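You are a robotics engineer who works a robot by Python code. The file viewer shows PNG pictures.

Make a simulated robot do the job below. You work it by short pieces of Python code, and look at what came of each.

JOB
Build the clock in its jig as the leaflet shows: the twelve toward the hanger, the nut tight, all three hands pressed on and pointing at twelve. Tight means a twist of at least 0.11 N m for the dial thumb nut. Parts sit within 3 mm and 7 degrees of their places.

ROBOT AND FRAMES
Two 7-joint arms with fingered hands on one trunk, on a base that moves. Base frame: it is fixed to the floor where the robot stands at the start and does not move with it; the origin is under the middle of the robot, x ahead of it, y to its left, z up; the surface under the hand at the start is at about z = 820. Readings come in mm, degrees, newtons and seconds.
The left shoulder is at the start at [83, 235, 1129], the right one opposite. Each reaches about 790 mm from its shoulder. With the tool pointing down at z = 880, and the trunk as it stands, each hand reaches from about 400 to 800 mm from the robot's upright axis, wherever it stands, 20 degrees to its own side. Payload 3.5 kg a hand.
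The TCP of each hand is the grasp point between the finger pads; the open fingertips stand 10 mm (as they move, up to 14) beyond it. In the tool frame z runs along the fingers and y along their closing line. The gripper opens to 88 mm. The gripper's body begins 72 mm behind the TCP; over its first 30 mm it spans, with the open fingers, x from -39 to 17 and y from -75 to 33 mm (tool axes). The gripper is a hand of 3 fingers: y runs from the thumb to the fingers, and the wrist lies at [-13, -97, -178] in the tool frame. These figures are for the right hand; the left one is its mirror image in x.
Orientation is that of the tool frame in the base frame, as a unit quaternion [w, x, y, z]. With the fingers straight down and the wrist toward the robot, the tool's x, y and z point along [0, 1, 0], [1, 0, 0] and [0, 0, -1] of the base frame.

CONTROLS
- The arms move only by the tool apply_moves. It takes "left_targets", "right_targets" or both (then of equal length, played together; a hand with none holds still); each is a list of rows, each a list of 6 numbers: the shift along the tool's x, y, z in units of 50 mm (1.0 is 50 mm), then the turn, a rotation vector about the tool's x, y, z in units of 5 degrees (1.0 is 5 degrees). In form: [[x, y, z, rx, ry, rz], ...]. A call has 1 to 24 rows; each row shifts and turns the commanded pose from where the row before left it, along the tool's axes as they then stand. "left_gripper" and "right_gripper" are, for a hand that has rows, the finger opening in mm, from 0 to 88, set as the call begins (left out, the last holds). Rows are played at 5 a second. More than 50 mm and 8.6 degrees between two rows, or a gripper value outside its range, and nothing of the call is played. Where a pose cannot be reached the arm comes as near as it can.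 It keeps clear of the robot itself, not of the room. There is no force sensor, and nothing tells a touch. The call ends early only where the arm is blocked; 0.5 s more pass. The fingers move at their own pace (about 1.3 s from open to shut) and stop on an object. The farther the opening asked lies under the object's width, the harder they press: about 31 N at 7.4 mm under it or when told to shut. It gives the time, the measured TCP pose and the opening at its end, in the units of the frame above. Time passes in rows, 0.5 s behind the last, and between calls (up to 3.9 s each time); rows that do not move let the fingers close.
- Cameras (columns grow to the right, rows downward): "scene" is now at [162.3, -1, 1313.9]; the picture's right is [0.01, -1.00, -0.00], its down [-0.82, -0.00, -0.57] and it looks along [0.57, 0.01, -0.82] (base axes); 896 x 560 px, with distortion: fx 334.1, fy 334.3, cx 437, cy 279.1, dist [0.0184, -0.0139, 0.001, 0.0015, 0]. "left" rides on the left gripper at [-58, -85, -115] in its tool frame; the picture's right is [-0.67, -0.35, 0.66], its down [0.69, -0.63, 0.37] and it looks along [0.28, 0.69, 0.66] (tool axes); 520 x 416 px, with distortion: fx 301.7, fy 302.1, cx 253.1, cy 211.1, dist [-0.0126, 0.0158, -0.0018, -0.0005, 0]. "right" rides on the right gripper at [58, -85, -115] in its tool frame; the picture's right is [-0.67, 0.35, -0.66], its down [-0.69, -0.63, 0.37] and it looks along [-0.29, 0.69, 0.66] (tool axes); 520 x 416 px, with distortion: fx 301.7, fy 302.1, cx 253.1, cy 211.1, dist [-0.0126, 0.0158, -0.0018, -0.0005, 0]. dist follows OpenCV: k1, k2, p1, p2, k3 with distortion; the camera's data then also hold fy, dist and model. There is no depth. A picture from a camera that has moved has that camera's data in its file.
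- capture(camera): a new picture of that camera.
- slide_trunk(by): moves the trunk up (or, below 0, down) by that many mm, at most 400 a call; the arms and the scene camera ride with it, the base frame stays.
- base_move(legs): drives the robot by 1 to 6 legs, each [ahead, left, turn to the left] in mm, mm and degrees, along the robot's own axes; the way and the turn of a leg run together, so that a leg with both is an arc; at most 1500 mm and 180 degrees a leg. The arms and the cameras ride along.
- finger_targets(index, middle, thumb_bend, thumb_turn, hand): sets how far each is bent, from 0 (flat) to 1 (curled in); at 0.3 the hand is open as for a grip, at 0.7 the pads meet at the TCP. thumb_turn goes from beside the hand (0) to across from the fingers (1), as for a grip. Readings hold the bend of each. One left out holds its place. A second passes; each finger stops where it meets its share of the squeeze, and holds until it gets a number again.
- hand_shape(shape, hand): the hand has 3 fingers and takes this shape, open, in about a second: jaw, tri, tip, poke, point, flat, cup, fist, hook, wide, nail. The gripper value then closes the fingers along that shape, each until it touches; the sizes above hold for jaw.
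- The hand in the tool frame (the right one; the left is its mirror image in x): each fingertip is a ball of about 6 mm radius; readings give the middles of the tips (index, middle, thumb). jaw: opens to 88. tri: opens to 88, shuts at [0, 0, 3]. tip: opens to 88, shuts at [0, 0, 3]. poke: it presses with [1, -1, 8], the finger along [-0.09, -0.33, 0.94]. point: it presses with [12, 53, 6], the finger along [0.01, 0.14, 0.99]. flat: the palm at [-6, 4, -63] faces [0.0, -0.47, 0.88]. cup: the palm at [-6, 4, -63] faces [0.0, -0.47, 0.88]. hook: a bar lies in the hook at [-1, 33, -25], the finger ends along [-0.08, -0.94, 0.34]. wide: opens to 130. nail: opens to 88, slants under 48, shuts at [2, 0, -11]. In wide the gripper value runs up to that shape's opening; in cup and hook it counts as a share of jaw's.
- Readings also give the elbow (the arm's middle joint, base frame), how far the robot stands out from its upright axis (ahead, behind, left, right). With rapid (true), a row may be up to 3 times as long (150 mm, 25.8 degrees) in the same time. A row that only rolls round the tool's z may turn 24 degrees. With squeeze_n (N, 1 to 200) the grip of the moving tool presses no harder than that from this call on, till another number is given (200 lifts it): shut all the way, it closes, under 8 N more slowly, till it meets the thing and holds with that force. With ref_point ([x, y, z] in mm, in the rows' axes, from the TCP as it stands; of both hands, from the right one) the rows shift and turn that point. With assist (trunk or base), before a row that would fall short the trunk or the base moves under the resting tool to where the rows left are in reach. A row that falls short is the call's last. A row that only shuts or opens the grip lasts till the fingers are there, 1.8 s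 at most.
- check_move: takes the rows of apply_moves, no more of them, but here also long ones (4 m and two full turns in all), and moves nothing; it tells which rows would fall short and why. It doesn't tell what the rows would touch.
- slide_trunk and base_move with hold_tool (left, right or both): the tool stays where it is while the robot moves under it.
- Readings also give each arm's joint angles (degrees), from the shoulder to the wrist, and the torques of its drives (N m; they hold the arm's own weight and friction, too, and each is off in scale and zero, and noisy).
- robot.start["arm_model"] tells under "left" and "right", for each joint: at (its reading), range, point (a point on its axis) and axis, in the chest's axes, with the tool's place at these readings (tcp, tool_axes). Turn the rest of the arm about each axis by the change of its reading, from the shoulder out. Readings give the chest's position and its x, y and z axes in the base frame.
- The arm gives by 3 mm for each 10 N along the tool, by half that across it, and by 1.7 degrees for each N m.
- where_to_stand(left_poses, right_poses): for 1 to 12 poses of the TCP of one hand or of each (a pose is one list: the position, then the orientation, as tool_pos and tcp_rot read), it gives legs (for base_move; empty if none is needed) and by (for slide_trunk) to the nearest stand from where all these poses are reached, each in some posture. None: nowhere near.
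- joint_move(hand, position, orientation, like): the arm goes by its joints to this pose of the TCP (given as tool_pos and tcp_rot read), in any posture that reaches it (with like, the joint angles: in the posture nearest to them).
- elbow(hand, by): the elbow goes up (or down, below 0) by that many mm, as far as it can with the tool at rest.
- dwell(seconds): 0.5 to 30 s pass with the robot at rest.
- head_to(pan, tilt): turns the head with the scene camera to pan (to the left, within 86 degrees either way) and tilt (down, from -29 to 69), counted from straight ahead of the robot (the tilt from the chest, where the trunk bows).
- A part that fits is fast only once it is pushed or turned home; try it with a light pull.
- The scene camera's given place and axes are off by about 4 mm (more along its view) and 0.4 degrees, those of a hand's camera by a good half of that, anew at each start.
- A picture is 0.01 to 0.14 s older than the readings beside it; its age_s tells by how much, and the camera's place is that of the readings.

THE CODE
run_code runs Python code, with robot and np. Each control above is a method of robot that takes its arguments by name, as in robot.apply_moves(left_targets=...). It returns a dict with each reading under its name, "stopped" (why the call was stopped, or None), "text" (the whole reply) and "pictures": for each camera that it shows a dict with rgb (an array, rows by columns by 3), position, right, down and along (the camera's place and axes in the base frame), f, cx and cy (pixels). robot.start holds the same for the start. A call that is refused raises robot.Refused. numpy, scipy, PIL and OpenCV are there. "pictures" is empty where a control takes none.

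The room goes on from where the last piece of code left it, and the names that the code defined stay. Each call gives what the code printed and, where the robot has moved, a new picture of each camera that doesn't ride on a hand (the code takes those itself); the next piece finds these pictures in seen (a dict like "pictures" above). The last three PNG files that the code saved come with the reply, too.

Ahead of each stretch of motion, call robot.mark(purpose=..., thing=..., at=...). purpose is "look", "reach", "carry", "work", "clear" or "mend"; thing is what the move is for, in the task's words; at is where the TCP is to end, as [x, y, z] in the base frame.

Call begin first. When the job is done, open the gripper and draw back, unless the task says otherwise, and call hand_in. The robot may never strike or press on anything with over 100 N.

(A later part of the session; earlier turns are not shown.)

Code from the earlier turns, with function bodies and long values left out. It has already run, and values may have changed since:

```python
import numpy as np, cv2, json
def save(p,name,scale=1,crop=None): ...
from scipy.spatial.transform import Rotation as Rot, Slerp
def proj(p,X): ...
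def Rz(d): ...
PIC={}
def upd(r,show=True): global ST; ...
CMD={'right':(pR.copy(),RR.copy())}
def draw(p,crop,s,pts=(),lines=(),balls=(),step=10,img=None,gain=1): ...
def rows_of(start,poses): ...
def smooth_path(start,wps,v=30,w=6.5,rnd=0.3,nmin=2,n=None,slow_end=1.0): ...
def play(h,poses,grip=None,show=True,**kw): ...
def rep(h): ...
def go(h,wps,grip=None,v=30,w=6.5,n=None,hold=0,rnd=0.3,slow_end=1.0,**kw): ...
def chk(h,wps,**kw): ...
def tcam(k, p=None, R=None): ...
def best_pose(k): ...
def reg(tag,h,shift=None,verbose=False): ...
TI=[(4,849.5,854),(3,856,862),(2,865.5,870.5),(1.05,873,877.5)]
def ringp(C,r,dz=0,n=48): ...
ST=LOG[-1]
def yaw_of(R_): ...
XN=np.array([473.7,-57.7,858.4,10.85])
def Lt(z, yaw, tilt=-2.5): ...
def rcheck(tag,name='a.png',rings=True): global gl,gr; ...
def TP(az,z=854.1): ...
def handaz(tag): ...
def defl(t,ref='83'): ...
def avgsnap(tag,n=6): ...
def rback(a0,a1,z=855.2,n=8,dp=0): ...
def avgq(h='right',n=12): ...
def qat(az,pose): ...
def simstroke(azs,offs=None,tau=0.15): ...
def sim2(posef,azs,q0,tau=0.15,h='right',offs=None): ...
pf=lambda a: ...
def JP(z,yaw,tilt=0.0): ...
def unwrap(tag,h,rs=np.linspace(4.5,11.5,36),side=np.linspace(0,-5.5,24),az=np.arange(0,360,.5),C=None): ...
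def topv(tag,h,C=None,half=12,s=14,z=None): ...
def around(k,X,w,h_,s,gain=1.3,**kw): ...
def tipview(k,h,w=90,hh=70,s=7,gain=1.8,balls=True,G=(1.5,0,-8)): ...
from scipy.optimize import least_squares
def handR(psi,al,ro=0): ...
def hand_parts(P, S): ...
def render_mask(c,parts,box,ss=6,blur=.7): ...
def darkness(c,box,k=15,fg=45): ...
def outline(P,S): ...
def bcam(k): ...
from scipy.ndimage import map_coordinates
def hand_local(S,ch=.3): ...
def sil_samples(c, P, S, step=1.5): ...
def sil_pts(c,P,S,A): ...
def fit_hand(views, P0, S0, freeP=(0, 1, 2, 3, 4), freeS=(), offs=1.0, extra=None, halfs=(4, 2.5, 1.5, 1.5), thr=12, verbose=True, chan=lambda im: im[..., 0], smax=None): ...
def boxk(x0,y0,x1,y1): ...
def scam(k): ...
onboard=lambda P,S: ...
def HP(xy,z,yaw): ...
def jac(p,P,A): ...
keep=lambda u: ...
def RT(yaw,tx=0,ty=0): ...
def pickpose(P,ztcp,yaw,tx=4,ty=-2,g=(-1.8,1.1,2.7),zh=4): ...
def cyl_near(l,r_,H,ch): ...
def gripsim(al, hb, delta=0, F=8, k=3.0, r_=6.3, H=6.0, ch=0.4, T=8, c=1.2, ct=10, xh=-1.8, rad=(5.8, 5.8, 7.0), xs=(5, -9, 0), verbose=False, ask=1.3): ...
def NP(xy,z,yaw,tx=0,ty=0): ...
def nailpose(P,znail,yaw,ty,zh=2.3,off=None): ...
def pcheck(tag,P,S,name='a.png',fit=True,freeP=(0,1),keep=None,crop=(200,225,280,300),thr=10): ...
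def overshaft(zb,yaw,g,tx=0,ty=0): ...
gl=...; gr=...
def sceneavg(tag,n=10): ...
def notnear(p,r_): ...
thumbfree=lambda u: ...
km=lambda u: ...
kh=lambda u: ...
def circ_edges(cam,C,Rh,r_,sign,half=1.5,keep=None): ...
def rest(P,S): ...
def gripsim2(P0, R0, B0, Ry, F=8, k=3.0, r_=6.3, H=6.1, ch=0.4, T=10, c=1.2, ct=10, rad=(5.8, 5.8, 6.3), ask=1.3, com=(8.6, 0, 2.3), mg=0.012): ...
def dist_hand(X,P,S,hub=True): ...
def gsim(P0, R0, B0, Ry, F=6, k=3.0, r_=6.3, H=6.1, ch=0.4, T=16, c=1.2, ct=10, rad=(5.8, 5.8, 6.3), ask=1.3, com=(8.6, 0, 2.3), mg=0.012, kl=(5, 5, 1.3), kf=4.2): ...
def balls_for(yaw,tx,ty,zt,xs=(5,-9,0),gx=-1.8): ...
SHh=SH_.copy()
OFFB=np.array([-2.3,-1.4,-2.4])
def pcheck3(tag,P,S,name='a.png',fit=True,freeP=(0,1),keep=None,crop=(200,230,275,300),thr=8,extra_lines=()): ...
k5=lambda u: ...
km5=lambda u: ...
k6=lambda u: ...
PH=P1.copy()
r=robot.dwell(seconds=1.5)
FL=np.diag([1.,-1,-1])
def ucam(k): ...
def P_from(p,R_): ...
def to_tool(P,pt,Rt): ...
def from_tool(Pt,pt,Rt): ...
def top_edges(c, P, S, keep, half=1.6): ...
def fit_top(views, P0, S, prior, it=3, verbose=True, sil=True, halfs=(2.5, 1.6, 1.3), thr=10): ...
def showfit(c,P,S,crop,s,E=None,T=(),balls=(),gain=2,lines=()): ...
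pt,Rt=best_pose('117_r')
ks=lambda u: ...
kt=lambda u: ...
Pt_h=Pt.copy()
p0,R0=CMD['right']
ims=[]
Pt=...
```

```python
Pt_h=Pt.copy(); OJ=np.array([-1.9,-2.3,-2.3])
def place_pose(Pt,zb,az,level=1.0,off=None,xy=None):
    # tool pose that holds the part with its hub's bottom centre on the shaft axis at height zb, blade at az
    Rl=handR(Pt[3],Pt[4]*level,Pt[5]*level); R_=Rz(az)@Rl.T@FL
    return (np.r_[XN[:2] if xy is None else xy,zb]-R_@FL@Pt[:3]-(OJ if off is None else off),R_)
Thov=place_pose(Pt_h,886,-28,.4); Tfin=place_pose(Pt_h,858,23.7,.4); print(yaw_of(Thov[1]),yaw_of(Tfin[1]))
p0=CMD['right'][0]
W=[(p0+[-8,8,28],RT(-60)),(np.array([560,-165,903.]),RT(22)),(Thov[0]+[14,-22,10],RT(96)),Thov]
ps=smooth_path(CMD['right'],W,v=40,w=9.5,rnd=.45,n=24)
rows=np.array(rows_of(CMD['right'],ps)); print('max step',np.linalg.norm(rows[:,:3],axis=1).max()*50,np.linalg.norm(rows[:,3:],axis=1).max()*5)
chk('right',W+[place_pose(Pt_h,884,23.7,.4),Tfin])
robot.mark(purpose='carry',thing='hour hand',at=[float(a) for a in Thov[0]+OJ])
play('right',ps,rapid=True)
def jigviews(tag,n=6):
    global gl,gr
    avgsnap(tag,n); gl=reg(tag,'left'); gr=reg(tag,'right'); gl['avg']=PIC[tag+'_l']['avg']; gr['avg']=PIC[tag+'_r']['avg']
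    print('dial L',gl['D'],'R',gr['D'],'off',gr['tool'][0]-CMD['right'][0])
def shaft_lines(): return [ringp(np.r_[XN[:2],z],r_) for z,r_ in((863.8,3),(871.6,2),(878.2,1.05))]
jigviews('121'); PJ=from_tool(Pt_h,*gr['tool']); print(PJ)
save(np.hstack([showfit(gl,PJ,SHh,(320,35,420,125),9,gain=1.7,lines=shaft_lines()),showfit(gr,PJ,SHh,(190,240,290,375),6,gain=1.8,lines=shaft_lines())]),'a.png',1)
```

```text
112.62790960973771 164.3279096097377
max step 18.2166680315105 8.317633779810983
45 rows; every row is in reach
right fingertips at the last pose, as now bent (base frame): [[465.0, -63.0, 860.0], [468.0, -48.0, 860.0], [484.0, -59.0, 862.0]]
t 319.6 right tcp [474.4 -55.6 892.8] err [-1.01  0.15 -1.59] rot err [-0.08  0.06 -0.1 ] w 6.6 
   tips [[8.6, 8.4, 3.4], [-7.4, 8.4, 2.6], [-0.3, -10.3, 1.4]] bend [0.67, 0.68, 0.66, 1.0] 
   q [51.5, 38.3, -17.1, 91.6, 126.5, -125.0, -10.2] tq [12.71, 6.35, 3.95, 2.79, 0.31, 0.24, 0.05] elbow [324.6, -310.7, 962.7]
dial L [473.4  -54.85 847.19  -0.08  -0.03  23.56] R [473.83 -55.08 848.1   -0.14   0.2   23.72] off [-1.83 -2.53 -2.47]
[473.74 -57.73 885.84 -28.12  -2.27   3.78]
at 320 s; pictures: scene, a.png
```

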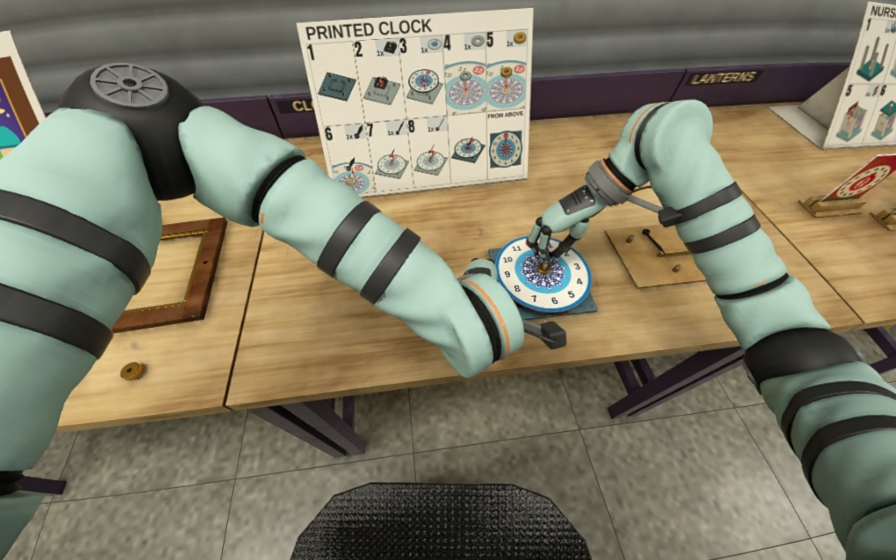

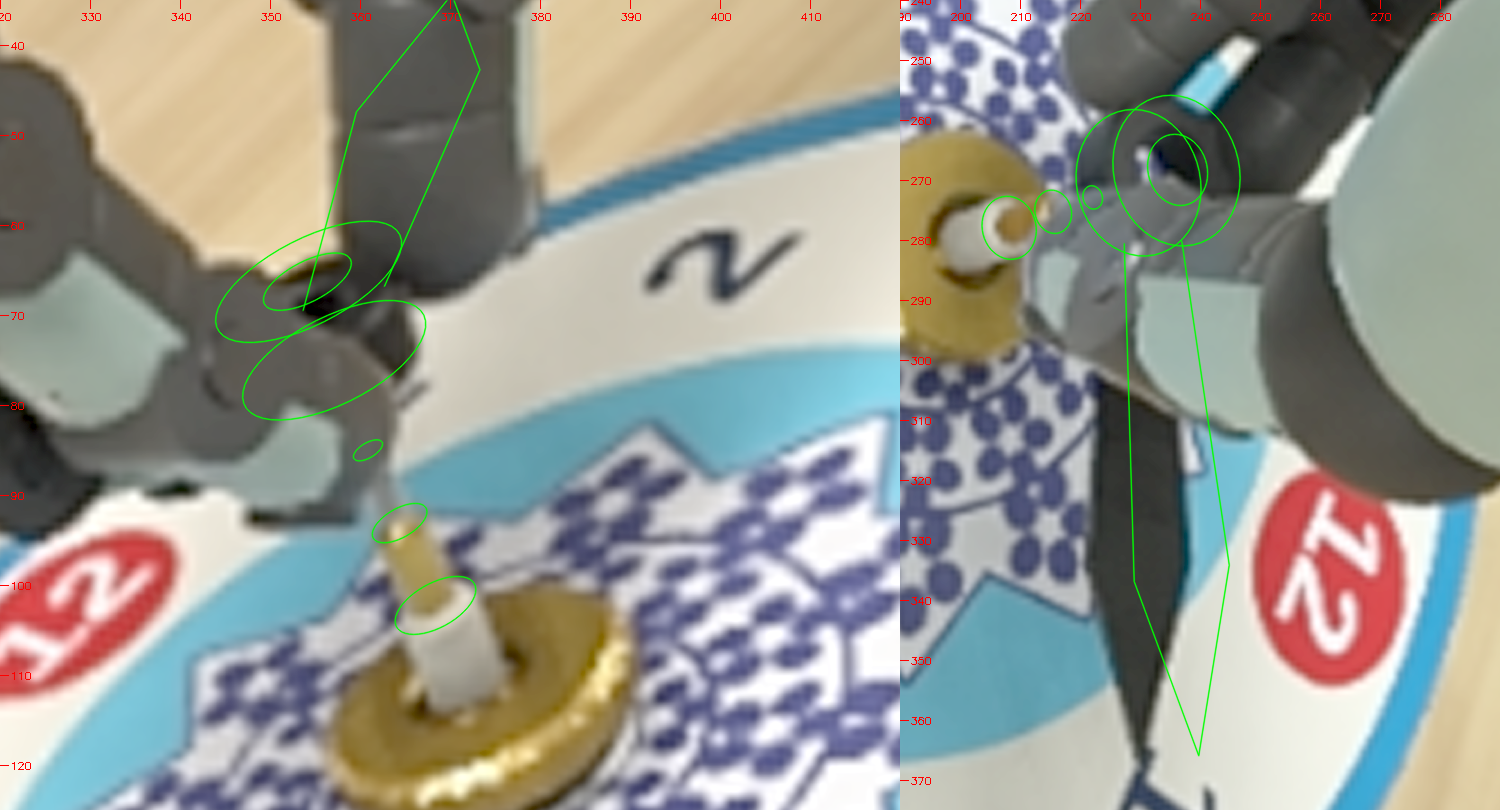

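```python
pt,Rt=gr['tool']; tips=np.array([pt+Rt@np.array(t) for t in ST['right_fingertips']])
ks2=lambda u:((u[:,1]>312)&(u[:,1]<364)&(u[:,0]<246))|((u[:,0]<224)&(u[:,1]>260)&(u[:,1]<270))|((u[:,0]>235.5)&(u[:,0]<241)&(u[:,1]<261))
kl=lambda u:((u[:,0]>363.5)&(u[:,1]>68.5)&(u[:,1]<78))
def pri(P):
    l=(tips-P[:3])@handR(*P[3:6]); rho=np.hypot(l[:,0],l[:,1]); return [(rho[2]-rho[:2].mean()+.3)/1.*.4,(P[5]-PJ[5])/6*.4]
for d3,d4 in((6,0),(0,-6),(3,-3)):
    P=PJ.copy(); P[3]-=d3; P[4]+=d4
    P,Es,Ts=fit_top([(gr,ks2,None),(gl,kl,None)],P,SHh,pri,halfs=(4,2.5,1.5,1.3),thr=15)
l=(tips-P[:3])@handR(*P[3:6]); print(' rho',np.hypot(l[:,0],l[:,1]),'zh',l[:,2],'in tool',to_tool(P,pt,Rt))
save(np.hstack([showfit(gl,P,SHh,(335,50,385,105),16,Es[1],gain=2.4,lines=shaft_lines()),showfit(gr,P,SHh,(195,245,260,300),16,Es[0],gain=2.6,lines=shaft_lines())]),'a.png',1)
save(showfit(gr,P,SHh,(195,245,265,375),7,Es[0],gain=1.8),'b.png',1)
print(TI)
```

```text
P [473.75 -56.86 884.22 -33.95  -2.75   6.01] dr [0. 0.] sd [0.11 0.18 0.31 1.03 1.55 1.47] n 90 mad 0.11
P [473.74 -56.86 884.22 -33.98  -2.71   5.95] dr [0. 0.] sd [0.11 0.18 0.31 1.03 1.55 1.47] n 90 mad 0.11
P [473.74 -56.87 884.23 -34.04  -2.63   5.97] dr [0. 0.] sd [0.11 0.19 0.31 1.06 1.6  1.48] n 89 mad 0.12
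 rho [11.7  10.12 10.9 ] zh [3.91 3.47 7.89] in tool [ -0.81  -1.62  -7.62 123.52  -4.49   8.25]
[(4, 849.5, 854), (3, 856, 862), (2, 865.5, 870.5), (1.05, 873, 877.5)]
at 320 s; pictures: a.png, b.png
```

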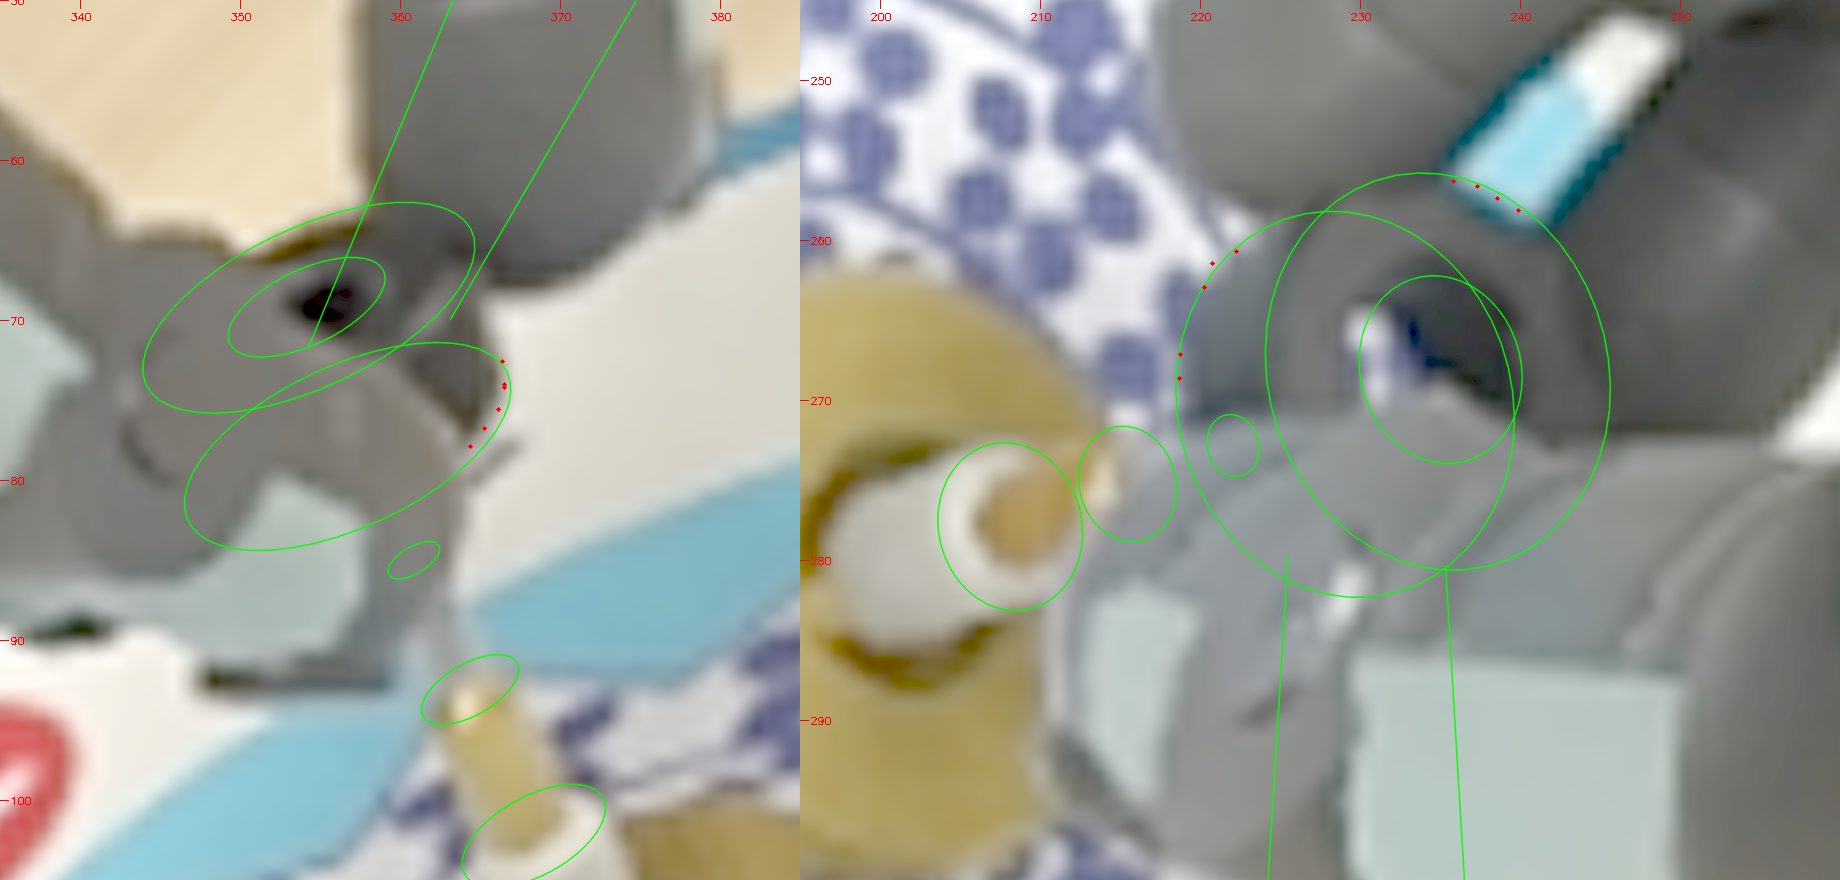

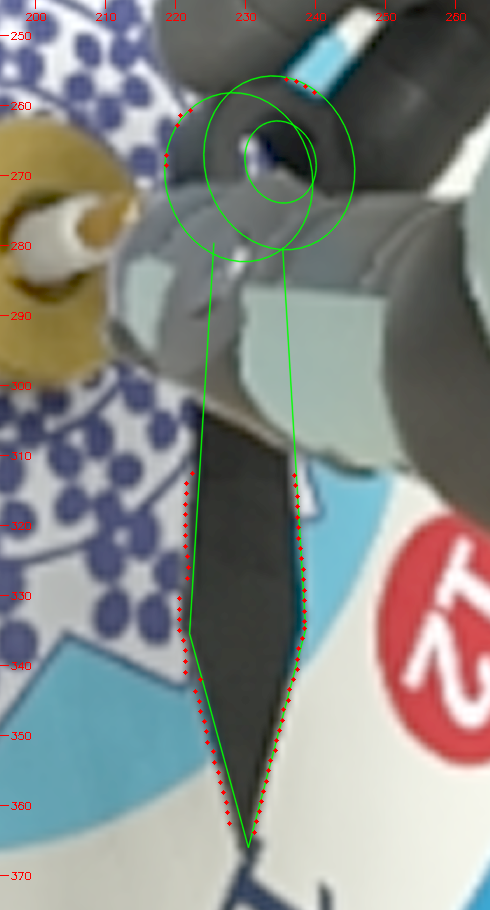

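```python
Pt_h=to_tool(P,pt,Rt); OJ=pt-CMD['right'][0]
azs=[-34,-34,-32,-25,-16.5,-8,.5,9,17,22,23.7]; zs=[882,878,875,873.7,873.2,873.2,873.2,873.2,873.2,873.2,873.2]; lv=[.5,.62,.72,.8,.8,.8,.8,.8,.8,.8,.8]
ps=[place_pose(Pt_h,z,a,l_) for z,a,l_ in zip(zs,azs,lv)]
rows=rows_of(CMD['right'],ps); print(np.linalg.norm(np.array(rows)[:,3:],axis=1).max()*5, yaw_of(ps[-1][1])); tx=robot.check_move(right_targets=rows)['text']; print(tx)
if 'every row is in reach' in tx:
    robot.mark(purpose='carry',thing='hour hand',at=[float(a) for a in ps[-1][0]+OJ])
    play('right',ps,rapid=True)
    jigviews('122'); PJ=from_tool(Pt_h,*gr['tool']); print(PJ)
    save(np.hstack([showfit(gl,PJ,SHh,(310,45,400,130),10,gain=1.9,lines=shaft_lines()),showfit(gr,PJ,SHh,(190,240,290,381),6,gain=1.8,lines=shaft_lines())]),'a.png',1)
```

```text
8.500000000000004 170.59063965893037
every row is in reach
right fingertips at the last pose, as now bent (base frame): [[465.0, -64.0, 877.0], [467.0, -49.0, 877.0], [484.0, -59.0, 880.0]]
t 322.3 right tcp [473.  -56.9 881.6] err [-3.16 -1.49 -1.86] rot err [-0.06 -0.1  -0.3 ] w 6.4 
   tips [[6.5, 8.2, 3.7], [-7.4, 8.4, 2.6], [-0.3, -10.3, 1.4]] bend [0.68, 0.67, 0.66, 1.0] 
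   q [74.1, 42.3, -52.7, 74.5, 154.2, -139.1, -51.8] tq [15.89, 4.88, 5.07, 1.31, 0.25, 0.04, 0.01] elbow [375.3, -275.5, 1053.1]
dial L [473.07 -54.93 846.57  -0.07  -0.07  23.65] R [472.27 -55.38 847.39   0.02   0.02  23.54] off [-1.53 -2.61 -1.77]
[473.97 -57.58 873.89  23.3   -0.84   1.54]
Traceback (most recent call last):
  File "code229", line 9, in <module>
    save(np.hstack([showfit(gl,PJ,SHh,(310,45,400,130),10,gain=1.9,lines=shaft_lines()),showfit(gr,PJ,SHh,(190,240,290,381),6,gain=1.8,lines=shaft_lines())]),'a.png',1)
         ~~~~~~~~~^^^^^^^^^^^^^^^^^^^^^^^^^^^^^^^^^^^^^^^^^^^^^^^^^^^^^^^^^^^^^^^^^^^^^^^^^^^^^^^^^^^^^^^^^^^^^^^^^^^^^^^^^^^^^^^^^^^^^^^^^^^^^^^^^^^^^^^^^^^
ValueError: all the input array dimensions except for the concatenation axis must match exactly, but along dimension 0, the array at index 0 has size 850 and the array at index 1 has size 846
at 322 s; pictures: scene
```

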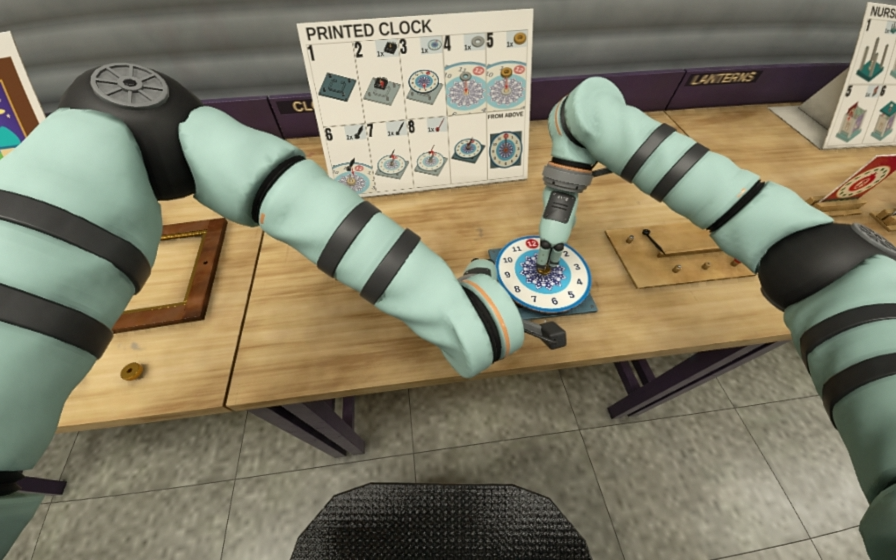

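```python
def hcat(ims):
    H=max(i.shape[0] for i in ims); return np.hstack([np.pad(i,((0,H-i.shape[0]),(0,0),(0,0))) for i in ims])
save(hcat([showfit(gl,PJ,SHh,(310,55,400,135),8,gain=1.9,lines=shaft_lines()),showfit(gr,PJ,SHh,(195,240,285,380),7,gain=1.8,lines=shaft_lines()),draw(gr,(210,245,255,295),14,gain=2.6,img=gr['avg'])]),'a.png',1)
```

```text
at 322 s; pictures: a.png
```

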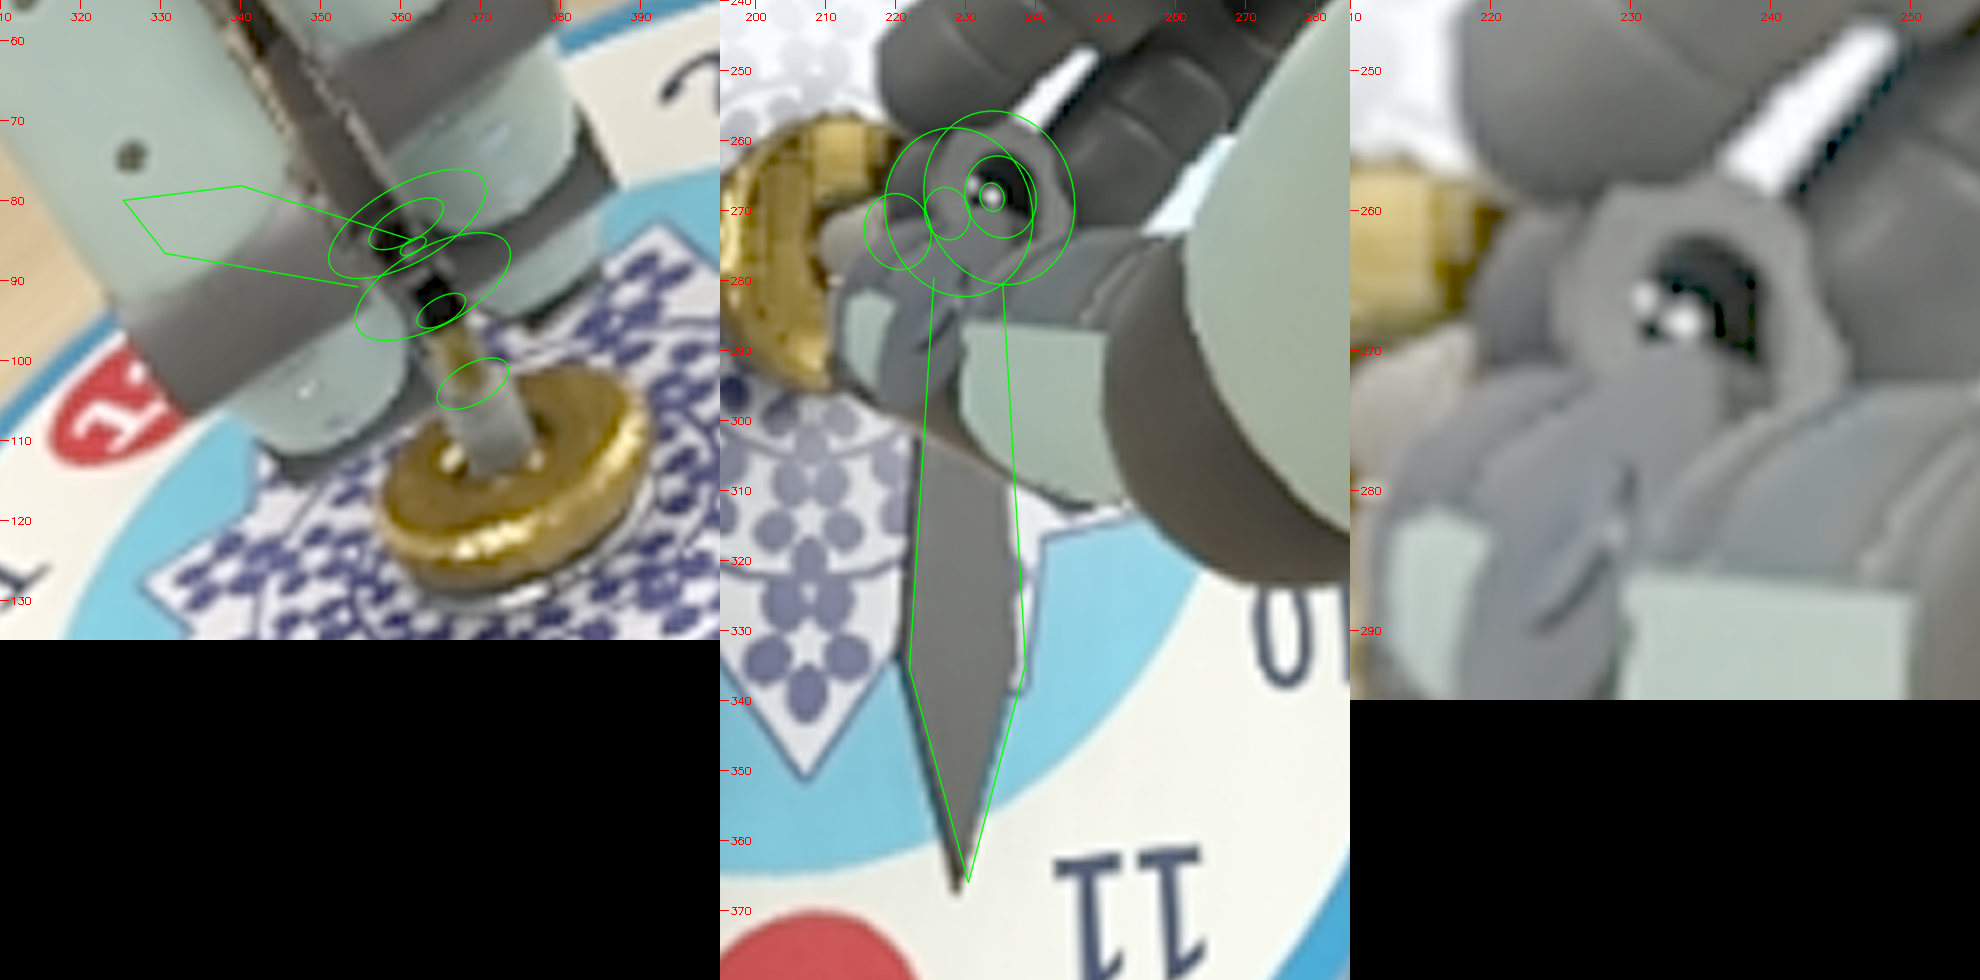

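```python
pt,Rt=gr['tool']; tips=np.array([pt+Rt@np.array(t) for t in ST['right_fingertips']])
ks3=lambda u:((u[:,1]>312)&(u[:,1]<367)&(u[:,0]<246))|((u[:,0]<224)&(u[:,1]>259)&(u[:,1]<268))|((u[:,0]>236.5)&(u[:,0]<240.5)&(u[:,1]<261))
kt3=lambda u:(u[:,1]<269)&(np.linalg.norm(u-[234.7,268],axis=1)<7.5)&(u[:,0]>232)
P,Es,Ts=fit_top([(gr,ks3,kt3)],PJ,SHh,lambda P:[(P[2]-PJ[2]+.2)/.3*.4,(P[5]-PJ[5])/3*.4],halfs=(2.5,1.5,1.3),thr=15)
Pt_h=to_tool(P,pt,Rt); print(Pt_h); OJ=pt-CMD['right'][0]
zs=[872.5,870,867.5,865.5,864,862.8,862]
ps=[place_pose(Pt_h,z,23.7,.9) for z in zs]; print(ps[0][0]-CMD['right'][0],yaw_of(ps[0][1]))
robot.mark(purpose='carry',thing='hour hand',at=[float(a) for a in ps[-1][0]+OJ])
S_free=ST; play('right',ps)
jigviews('123'); PJ=from_tool(Pt_h,*gr['tool']); print(PJ)
save(hcat([showfit(gl,PJ,SHh,(320,65,400,140),9,gain=1.9,lines=shaft_lines()),showfit(gr,PJ,SHh,(195,240,285,380),7,gain=1.8,lines=shaft_lines()),draw(gr,(210,245,255,295),14,gain=2.6,img=gr['avg'])]),'a.png',1)
```

```text
P [474.04 -57.64 873.6   21.5    1.51  -0.42] dr [0.   0.28] sd [0.13 0.21 0.31 1.36 2.26 1.56] n 97 mad 0.14
[ -0.79  -1.59  -7.92 121.45  -2.37   6.15]
[-0.08  0.13 -1.13] 172.49728488148983
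t 324.2 right tcp [475.3 -56.4 870.8] err [-0.77 -1.12 -1.03] rot err [-0.2  -0.01 -0.39] w 7.4 
   tips [[8.0, 8.0, 2.8], [-7.0, 10.1, 3.1], [-1.1, -10.6, 2.4]] bend [0.68, 0.67, 0.66, 1.0] 
   q [75.1, 41.7, -55.7, 71.9, 155.2, -138.3, -55.8] tq [15.43, 4.78, 5.11, 1.13, 0.25, 0.16, 0.01] elbow [377.2, -266.4, 1055.2]
dial L [473.4  -54.78 847.    -0.08  -0.06  23.6 ] R [473.31 -55.22 847.97  -0.06   0.15  23.55] off [-1.52 -2.13 -2.27]
[473.69 -57.03 861.5   23.37  -0.22   0.45]
at 324 s; pictures: scene, a.png
```

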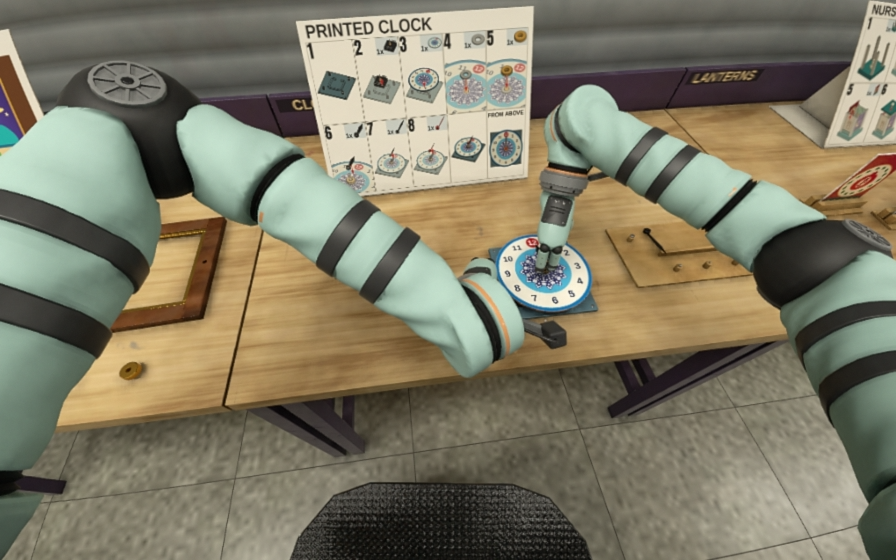

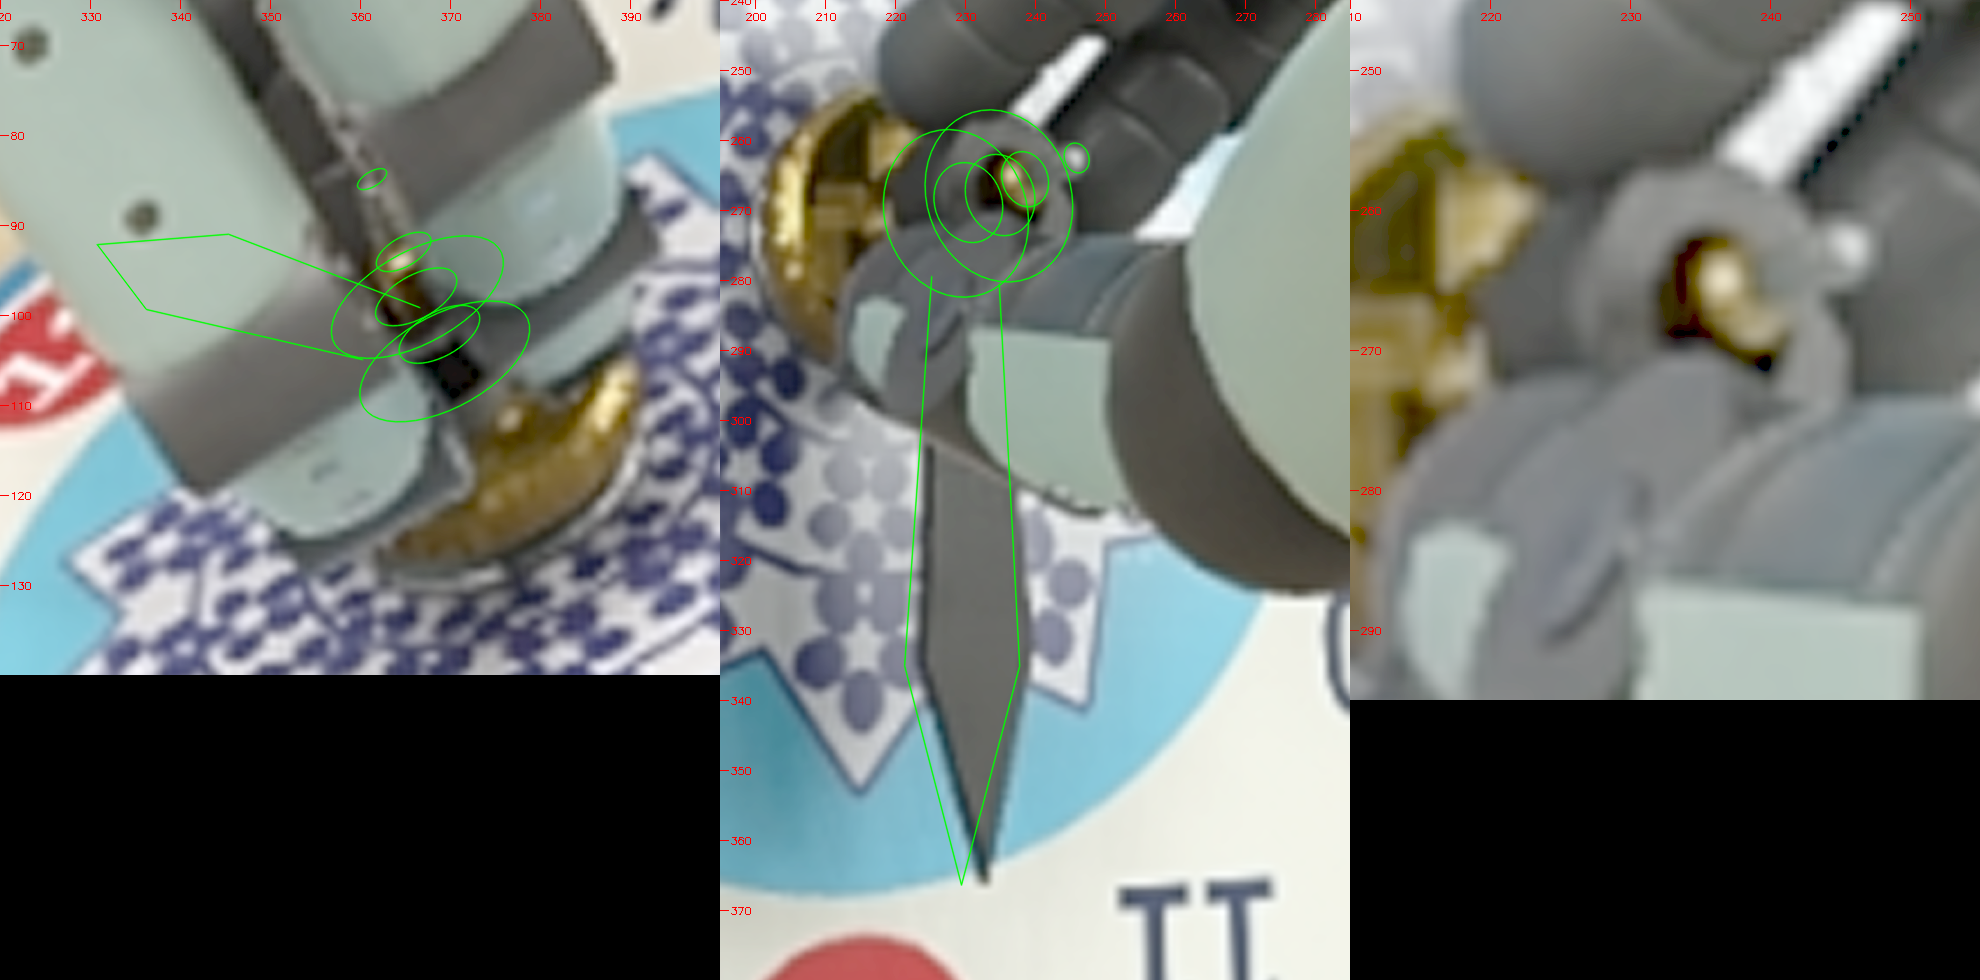

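```python
pt,Rt=gr['tool']; tips=np.array([pt+Rt@np.array(t) for t in ST['right_fingertips']])
kt3=lambda u:(u[:,1]<269)&(np.linalg.norm(u-[236,267.5],axis=1)<7.5)&(u[:,0]<238)
onax=lambda P:[(P[0]-XN[0])/.3*.4,(P[1]-XN[1])/.3*.4]
P=PJ.copy(); P[:3]=[XN[0],XN[1],862.5]; P[3]+=1.5
P,Es,Ts=fit_top([(gr,ks3,kt3)],P,SHh,lambda P:onax(P)+[P[5]/3*.4,P[4]/3*.4],halfs=(3,1.5,1.3),thr=15)
l=(tips-P[:3])@handR(*P[3:6]); print(' rho',np.hypot(l[:,0],l[:,1]),'zh',l[:,2],'tips z',tips[:,2],'in tool',to_tool(P,pt,Rt))
print(np.array(ST['right_joint torques'])-S_free['right_joint torques'])
save(hcat([showfit(gr,P,SHh,(205,245,265,380),7,Es[0],Ts[0],gain=1.8,lines=shaft_lines()),showfit(gr,P,SHh,(210,245,255,295),16,Es[0],Ts[0],gain=2.6,lines=shaft_lines())]),'a.png',1)
```

```text
P [473.5  -57.3  861.86  26.15  -0.77  -5.7 ] dr [ 0.   -0.19] sd [0.19 0.26 0.49 0.9  1.48 0.94] n 106 mad 0.11
 rho [10.75 10.71 12.1 ] zh [4.31 4.3  5.66] tips z [866.62 865.17 867.98] in tool [ -0.47  -1.7   -7.57 124.28  -2.64   0.1 ]
[-0.46 -0.1   0.04 -0.18  0.    0.12  0.  ]
at 324 s; pictures: a.png
```

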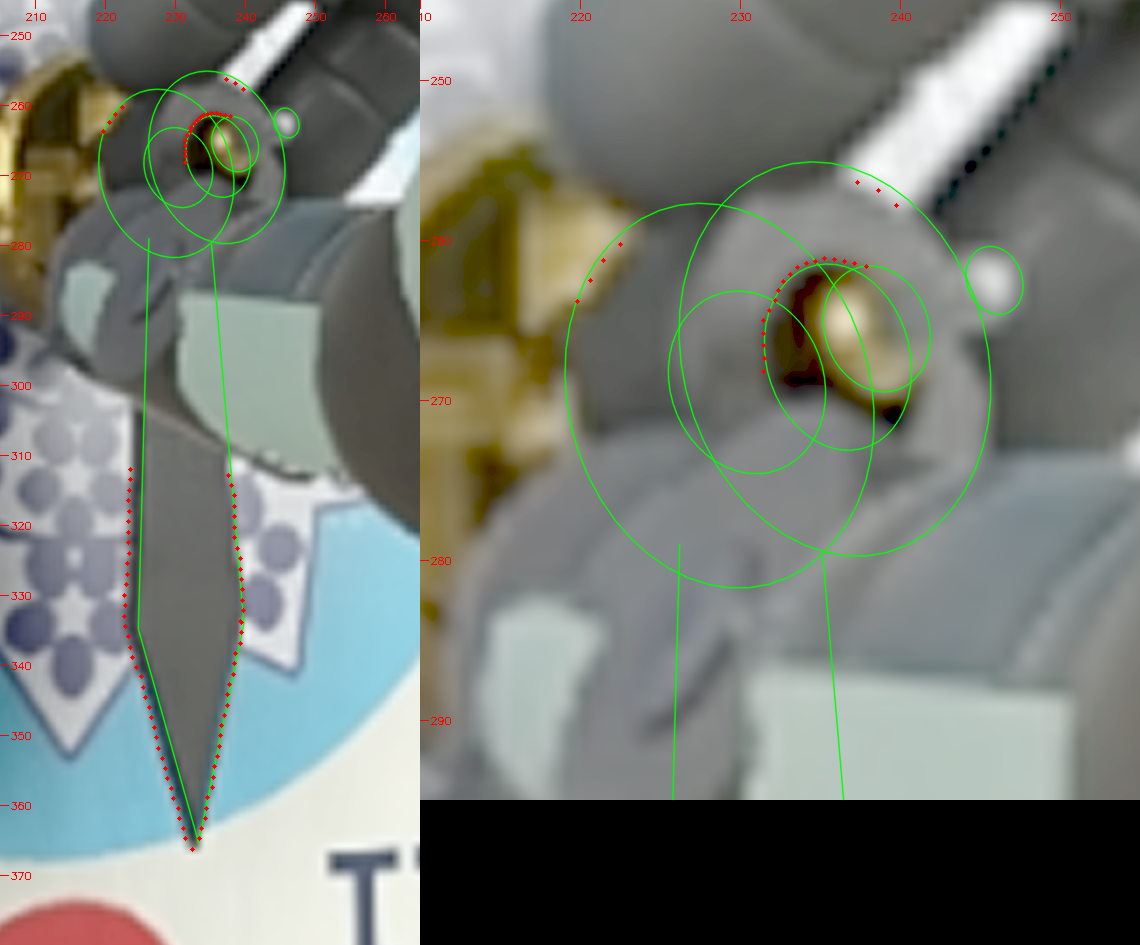

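```python
Pt_h=np.array([-.5,-1.65,-7.5,123.8,-2.2,2.2]); OJ=pt-CMD['right'][0]
T=place_pose(Pt_h,858.3,23.7,1.)
robot.mark(purpose='work',thing='hour hand',at=[float(a) for a in T[0]+OJ])
go('right',[T],n=5)
jigviews('124'); pt,Rt=gr['tool']; PJ=from_tool(Pt_h,pt,Rt); print(PJ); tips=np.array([pt+Rt@np.array(t) for t in ST['right_fingertips']]); print(tips[:,2],np.array(ST['right_joint torques'])-S_free['right_joint torques'])
save(hcat([showfit(gl,PJ,SHh,(320,65,400,140),9,gain=1.9,lines=shaft_lines()),showfit(gr,PJ,SHh,(195,240,285,380),7,gain=1.8,lines=shaft_lines()),draw(gr,(210,245,255,295),14,gain=2.6,img=gr['avg'])]),'a.png',1)
```

```text
t 325.7 right tcp [474.7 -58.2 867.2] err [-1.63 -2.21 -0.96] rot err [-0.02 -0.01 -0.17] w 8.0 
   tips [[8.0, 8.0, 2.8], [-7.6, 8.6, 3.1], [-0.2, -9.7, 1.6]] bend [0.68, 0.67, 0.66, 1.0] 
   q [72.8, 42.4, -52.7, 71.9, 154.5, -136.1, -57.7] tq [14.49, 5.9, 4.4, 0.98, 0.05, -0.07, 0.06] elbow [368.5, -277.6, 1042.1]
dial L [473.5  -54.84 846.93  -0.08  -0.09  23.62] R [473.7  -56.8  848.8    0.07   0.12  23.63] off [-1.66 -1.91 -1.35]
[473.52 -57.28 859.23  23.52   0.01  -0.1 ]
[863.68 863.16 865.74] [-1.4   1.02 -0.67 -0.33 -0.2  -0.11  0.05]
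at 326 s; pictures: scene, a.png
```

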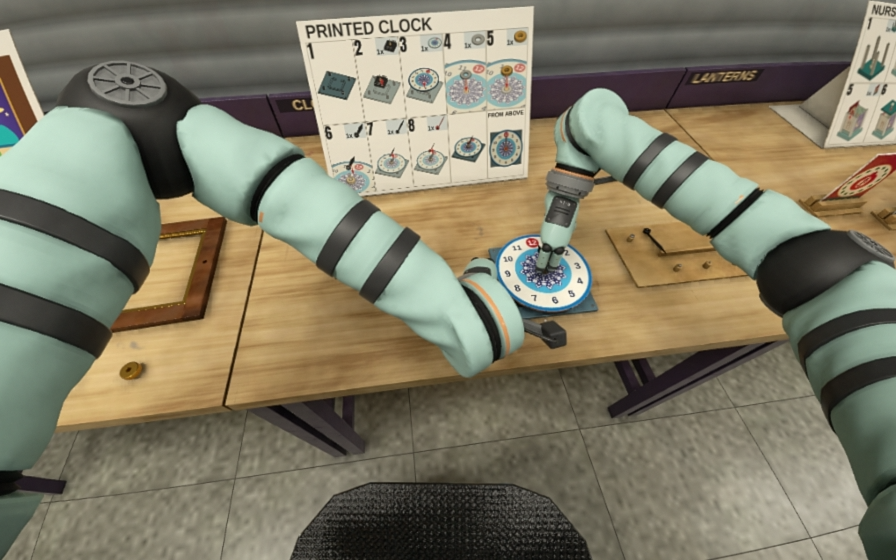

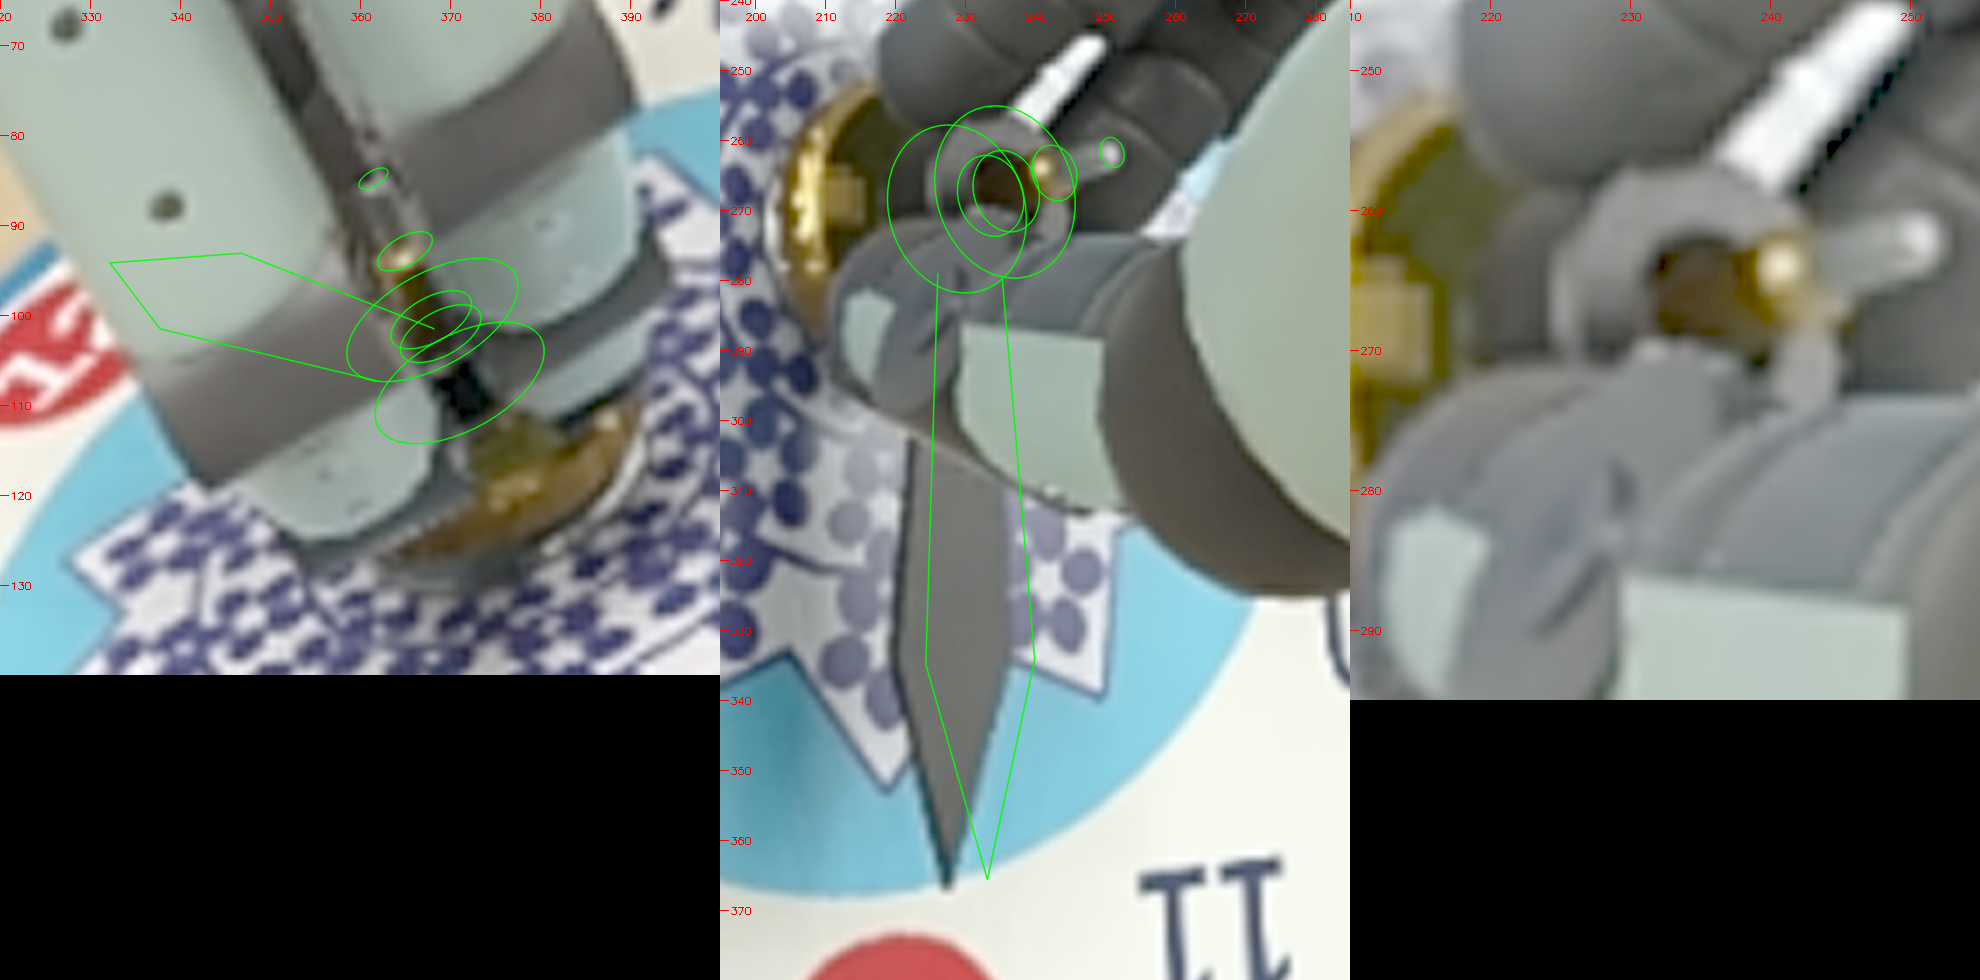

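```python
kt4=lambda u:(u[:,1]<269.5)&(u[:,0]<237)
ks4=lambda u:((u[:,1]>312)&(u[:,1]<367)&(u[:,0]<246))|((u[:,0]>236.5)&(u[:,0]<240.5)&(u[:,1]<261))
P=PJ.copy(); P[:3]=[XN[0],XN[1],858.6]; P[3]=20
P,Es,Ts=fit_top([(gr,ks4,kt4)],P,SHh,lambda P:onax(P)+[P[5]/2*.4,P[4]/3*.4],halfs=(3,1.5,1.3),thr=15)
l=(tips-P[:3])@handR(*P[3:6]); print(' rho',np.hypot(l[:,0],l[:,1]),'zh',l[:,2],'in tool',to_tool(P,pt,Rt))
save(hcat([showfit(gr,P,SHh,(205,245,265,380),7,Es[0],Ts[0],gain=1.8,lines=shaft_lines()),showfit(gr,P,SHh,(210,245,255,295),16,Es[0],Ts[0],gain=2.6,lines=shaft_lines()),showfit(gl,P,SHh,(350,85,395,130),14,gain=2.6,lines=shaft_lines())]),'a.png',1)
k='113_l'; save(hcat([draw(PIC[k],(165,40,270,125),8,gain=1.,img=PIC[k]['avg']),draw(PIC['107_s'],(335,150,410,200),13)]),'b.png',1)
```

```text
P [473.55 -57.32 859.24  18.94   1.54   3.44] dr [-0.13 -0.6 ] sd [0.15 0.3  0.44 1.26 1.87 1.18] n 104 mad 0.17
 rho [10.49 10.37 10.94] zh [4.94 3.4  6.56] in tool [ -0.46  -1.61  -7.49 119.17  -0.84   5.56]
at 326 s; pictures: a.png, b.png
```

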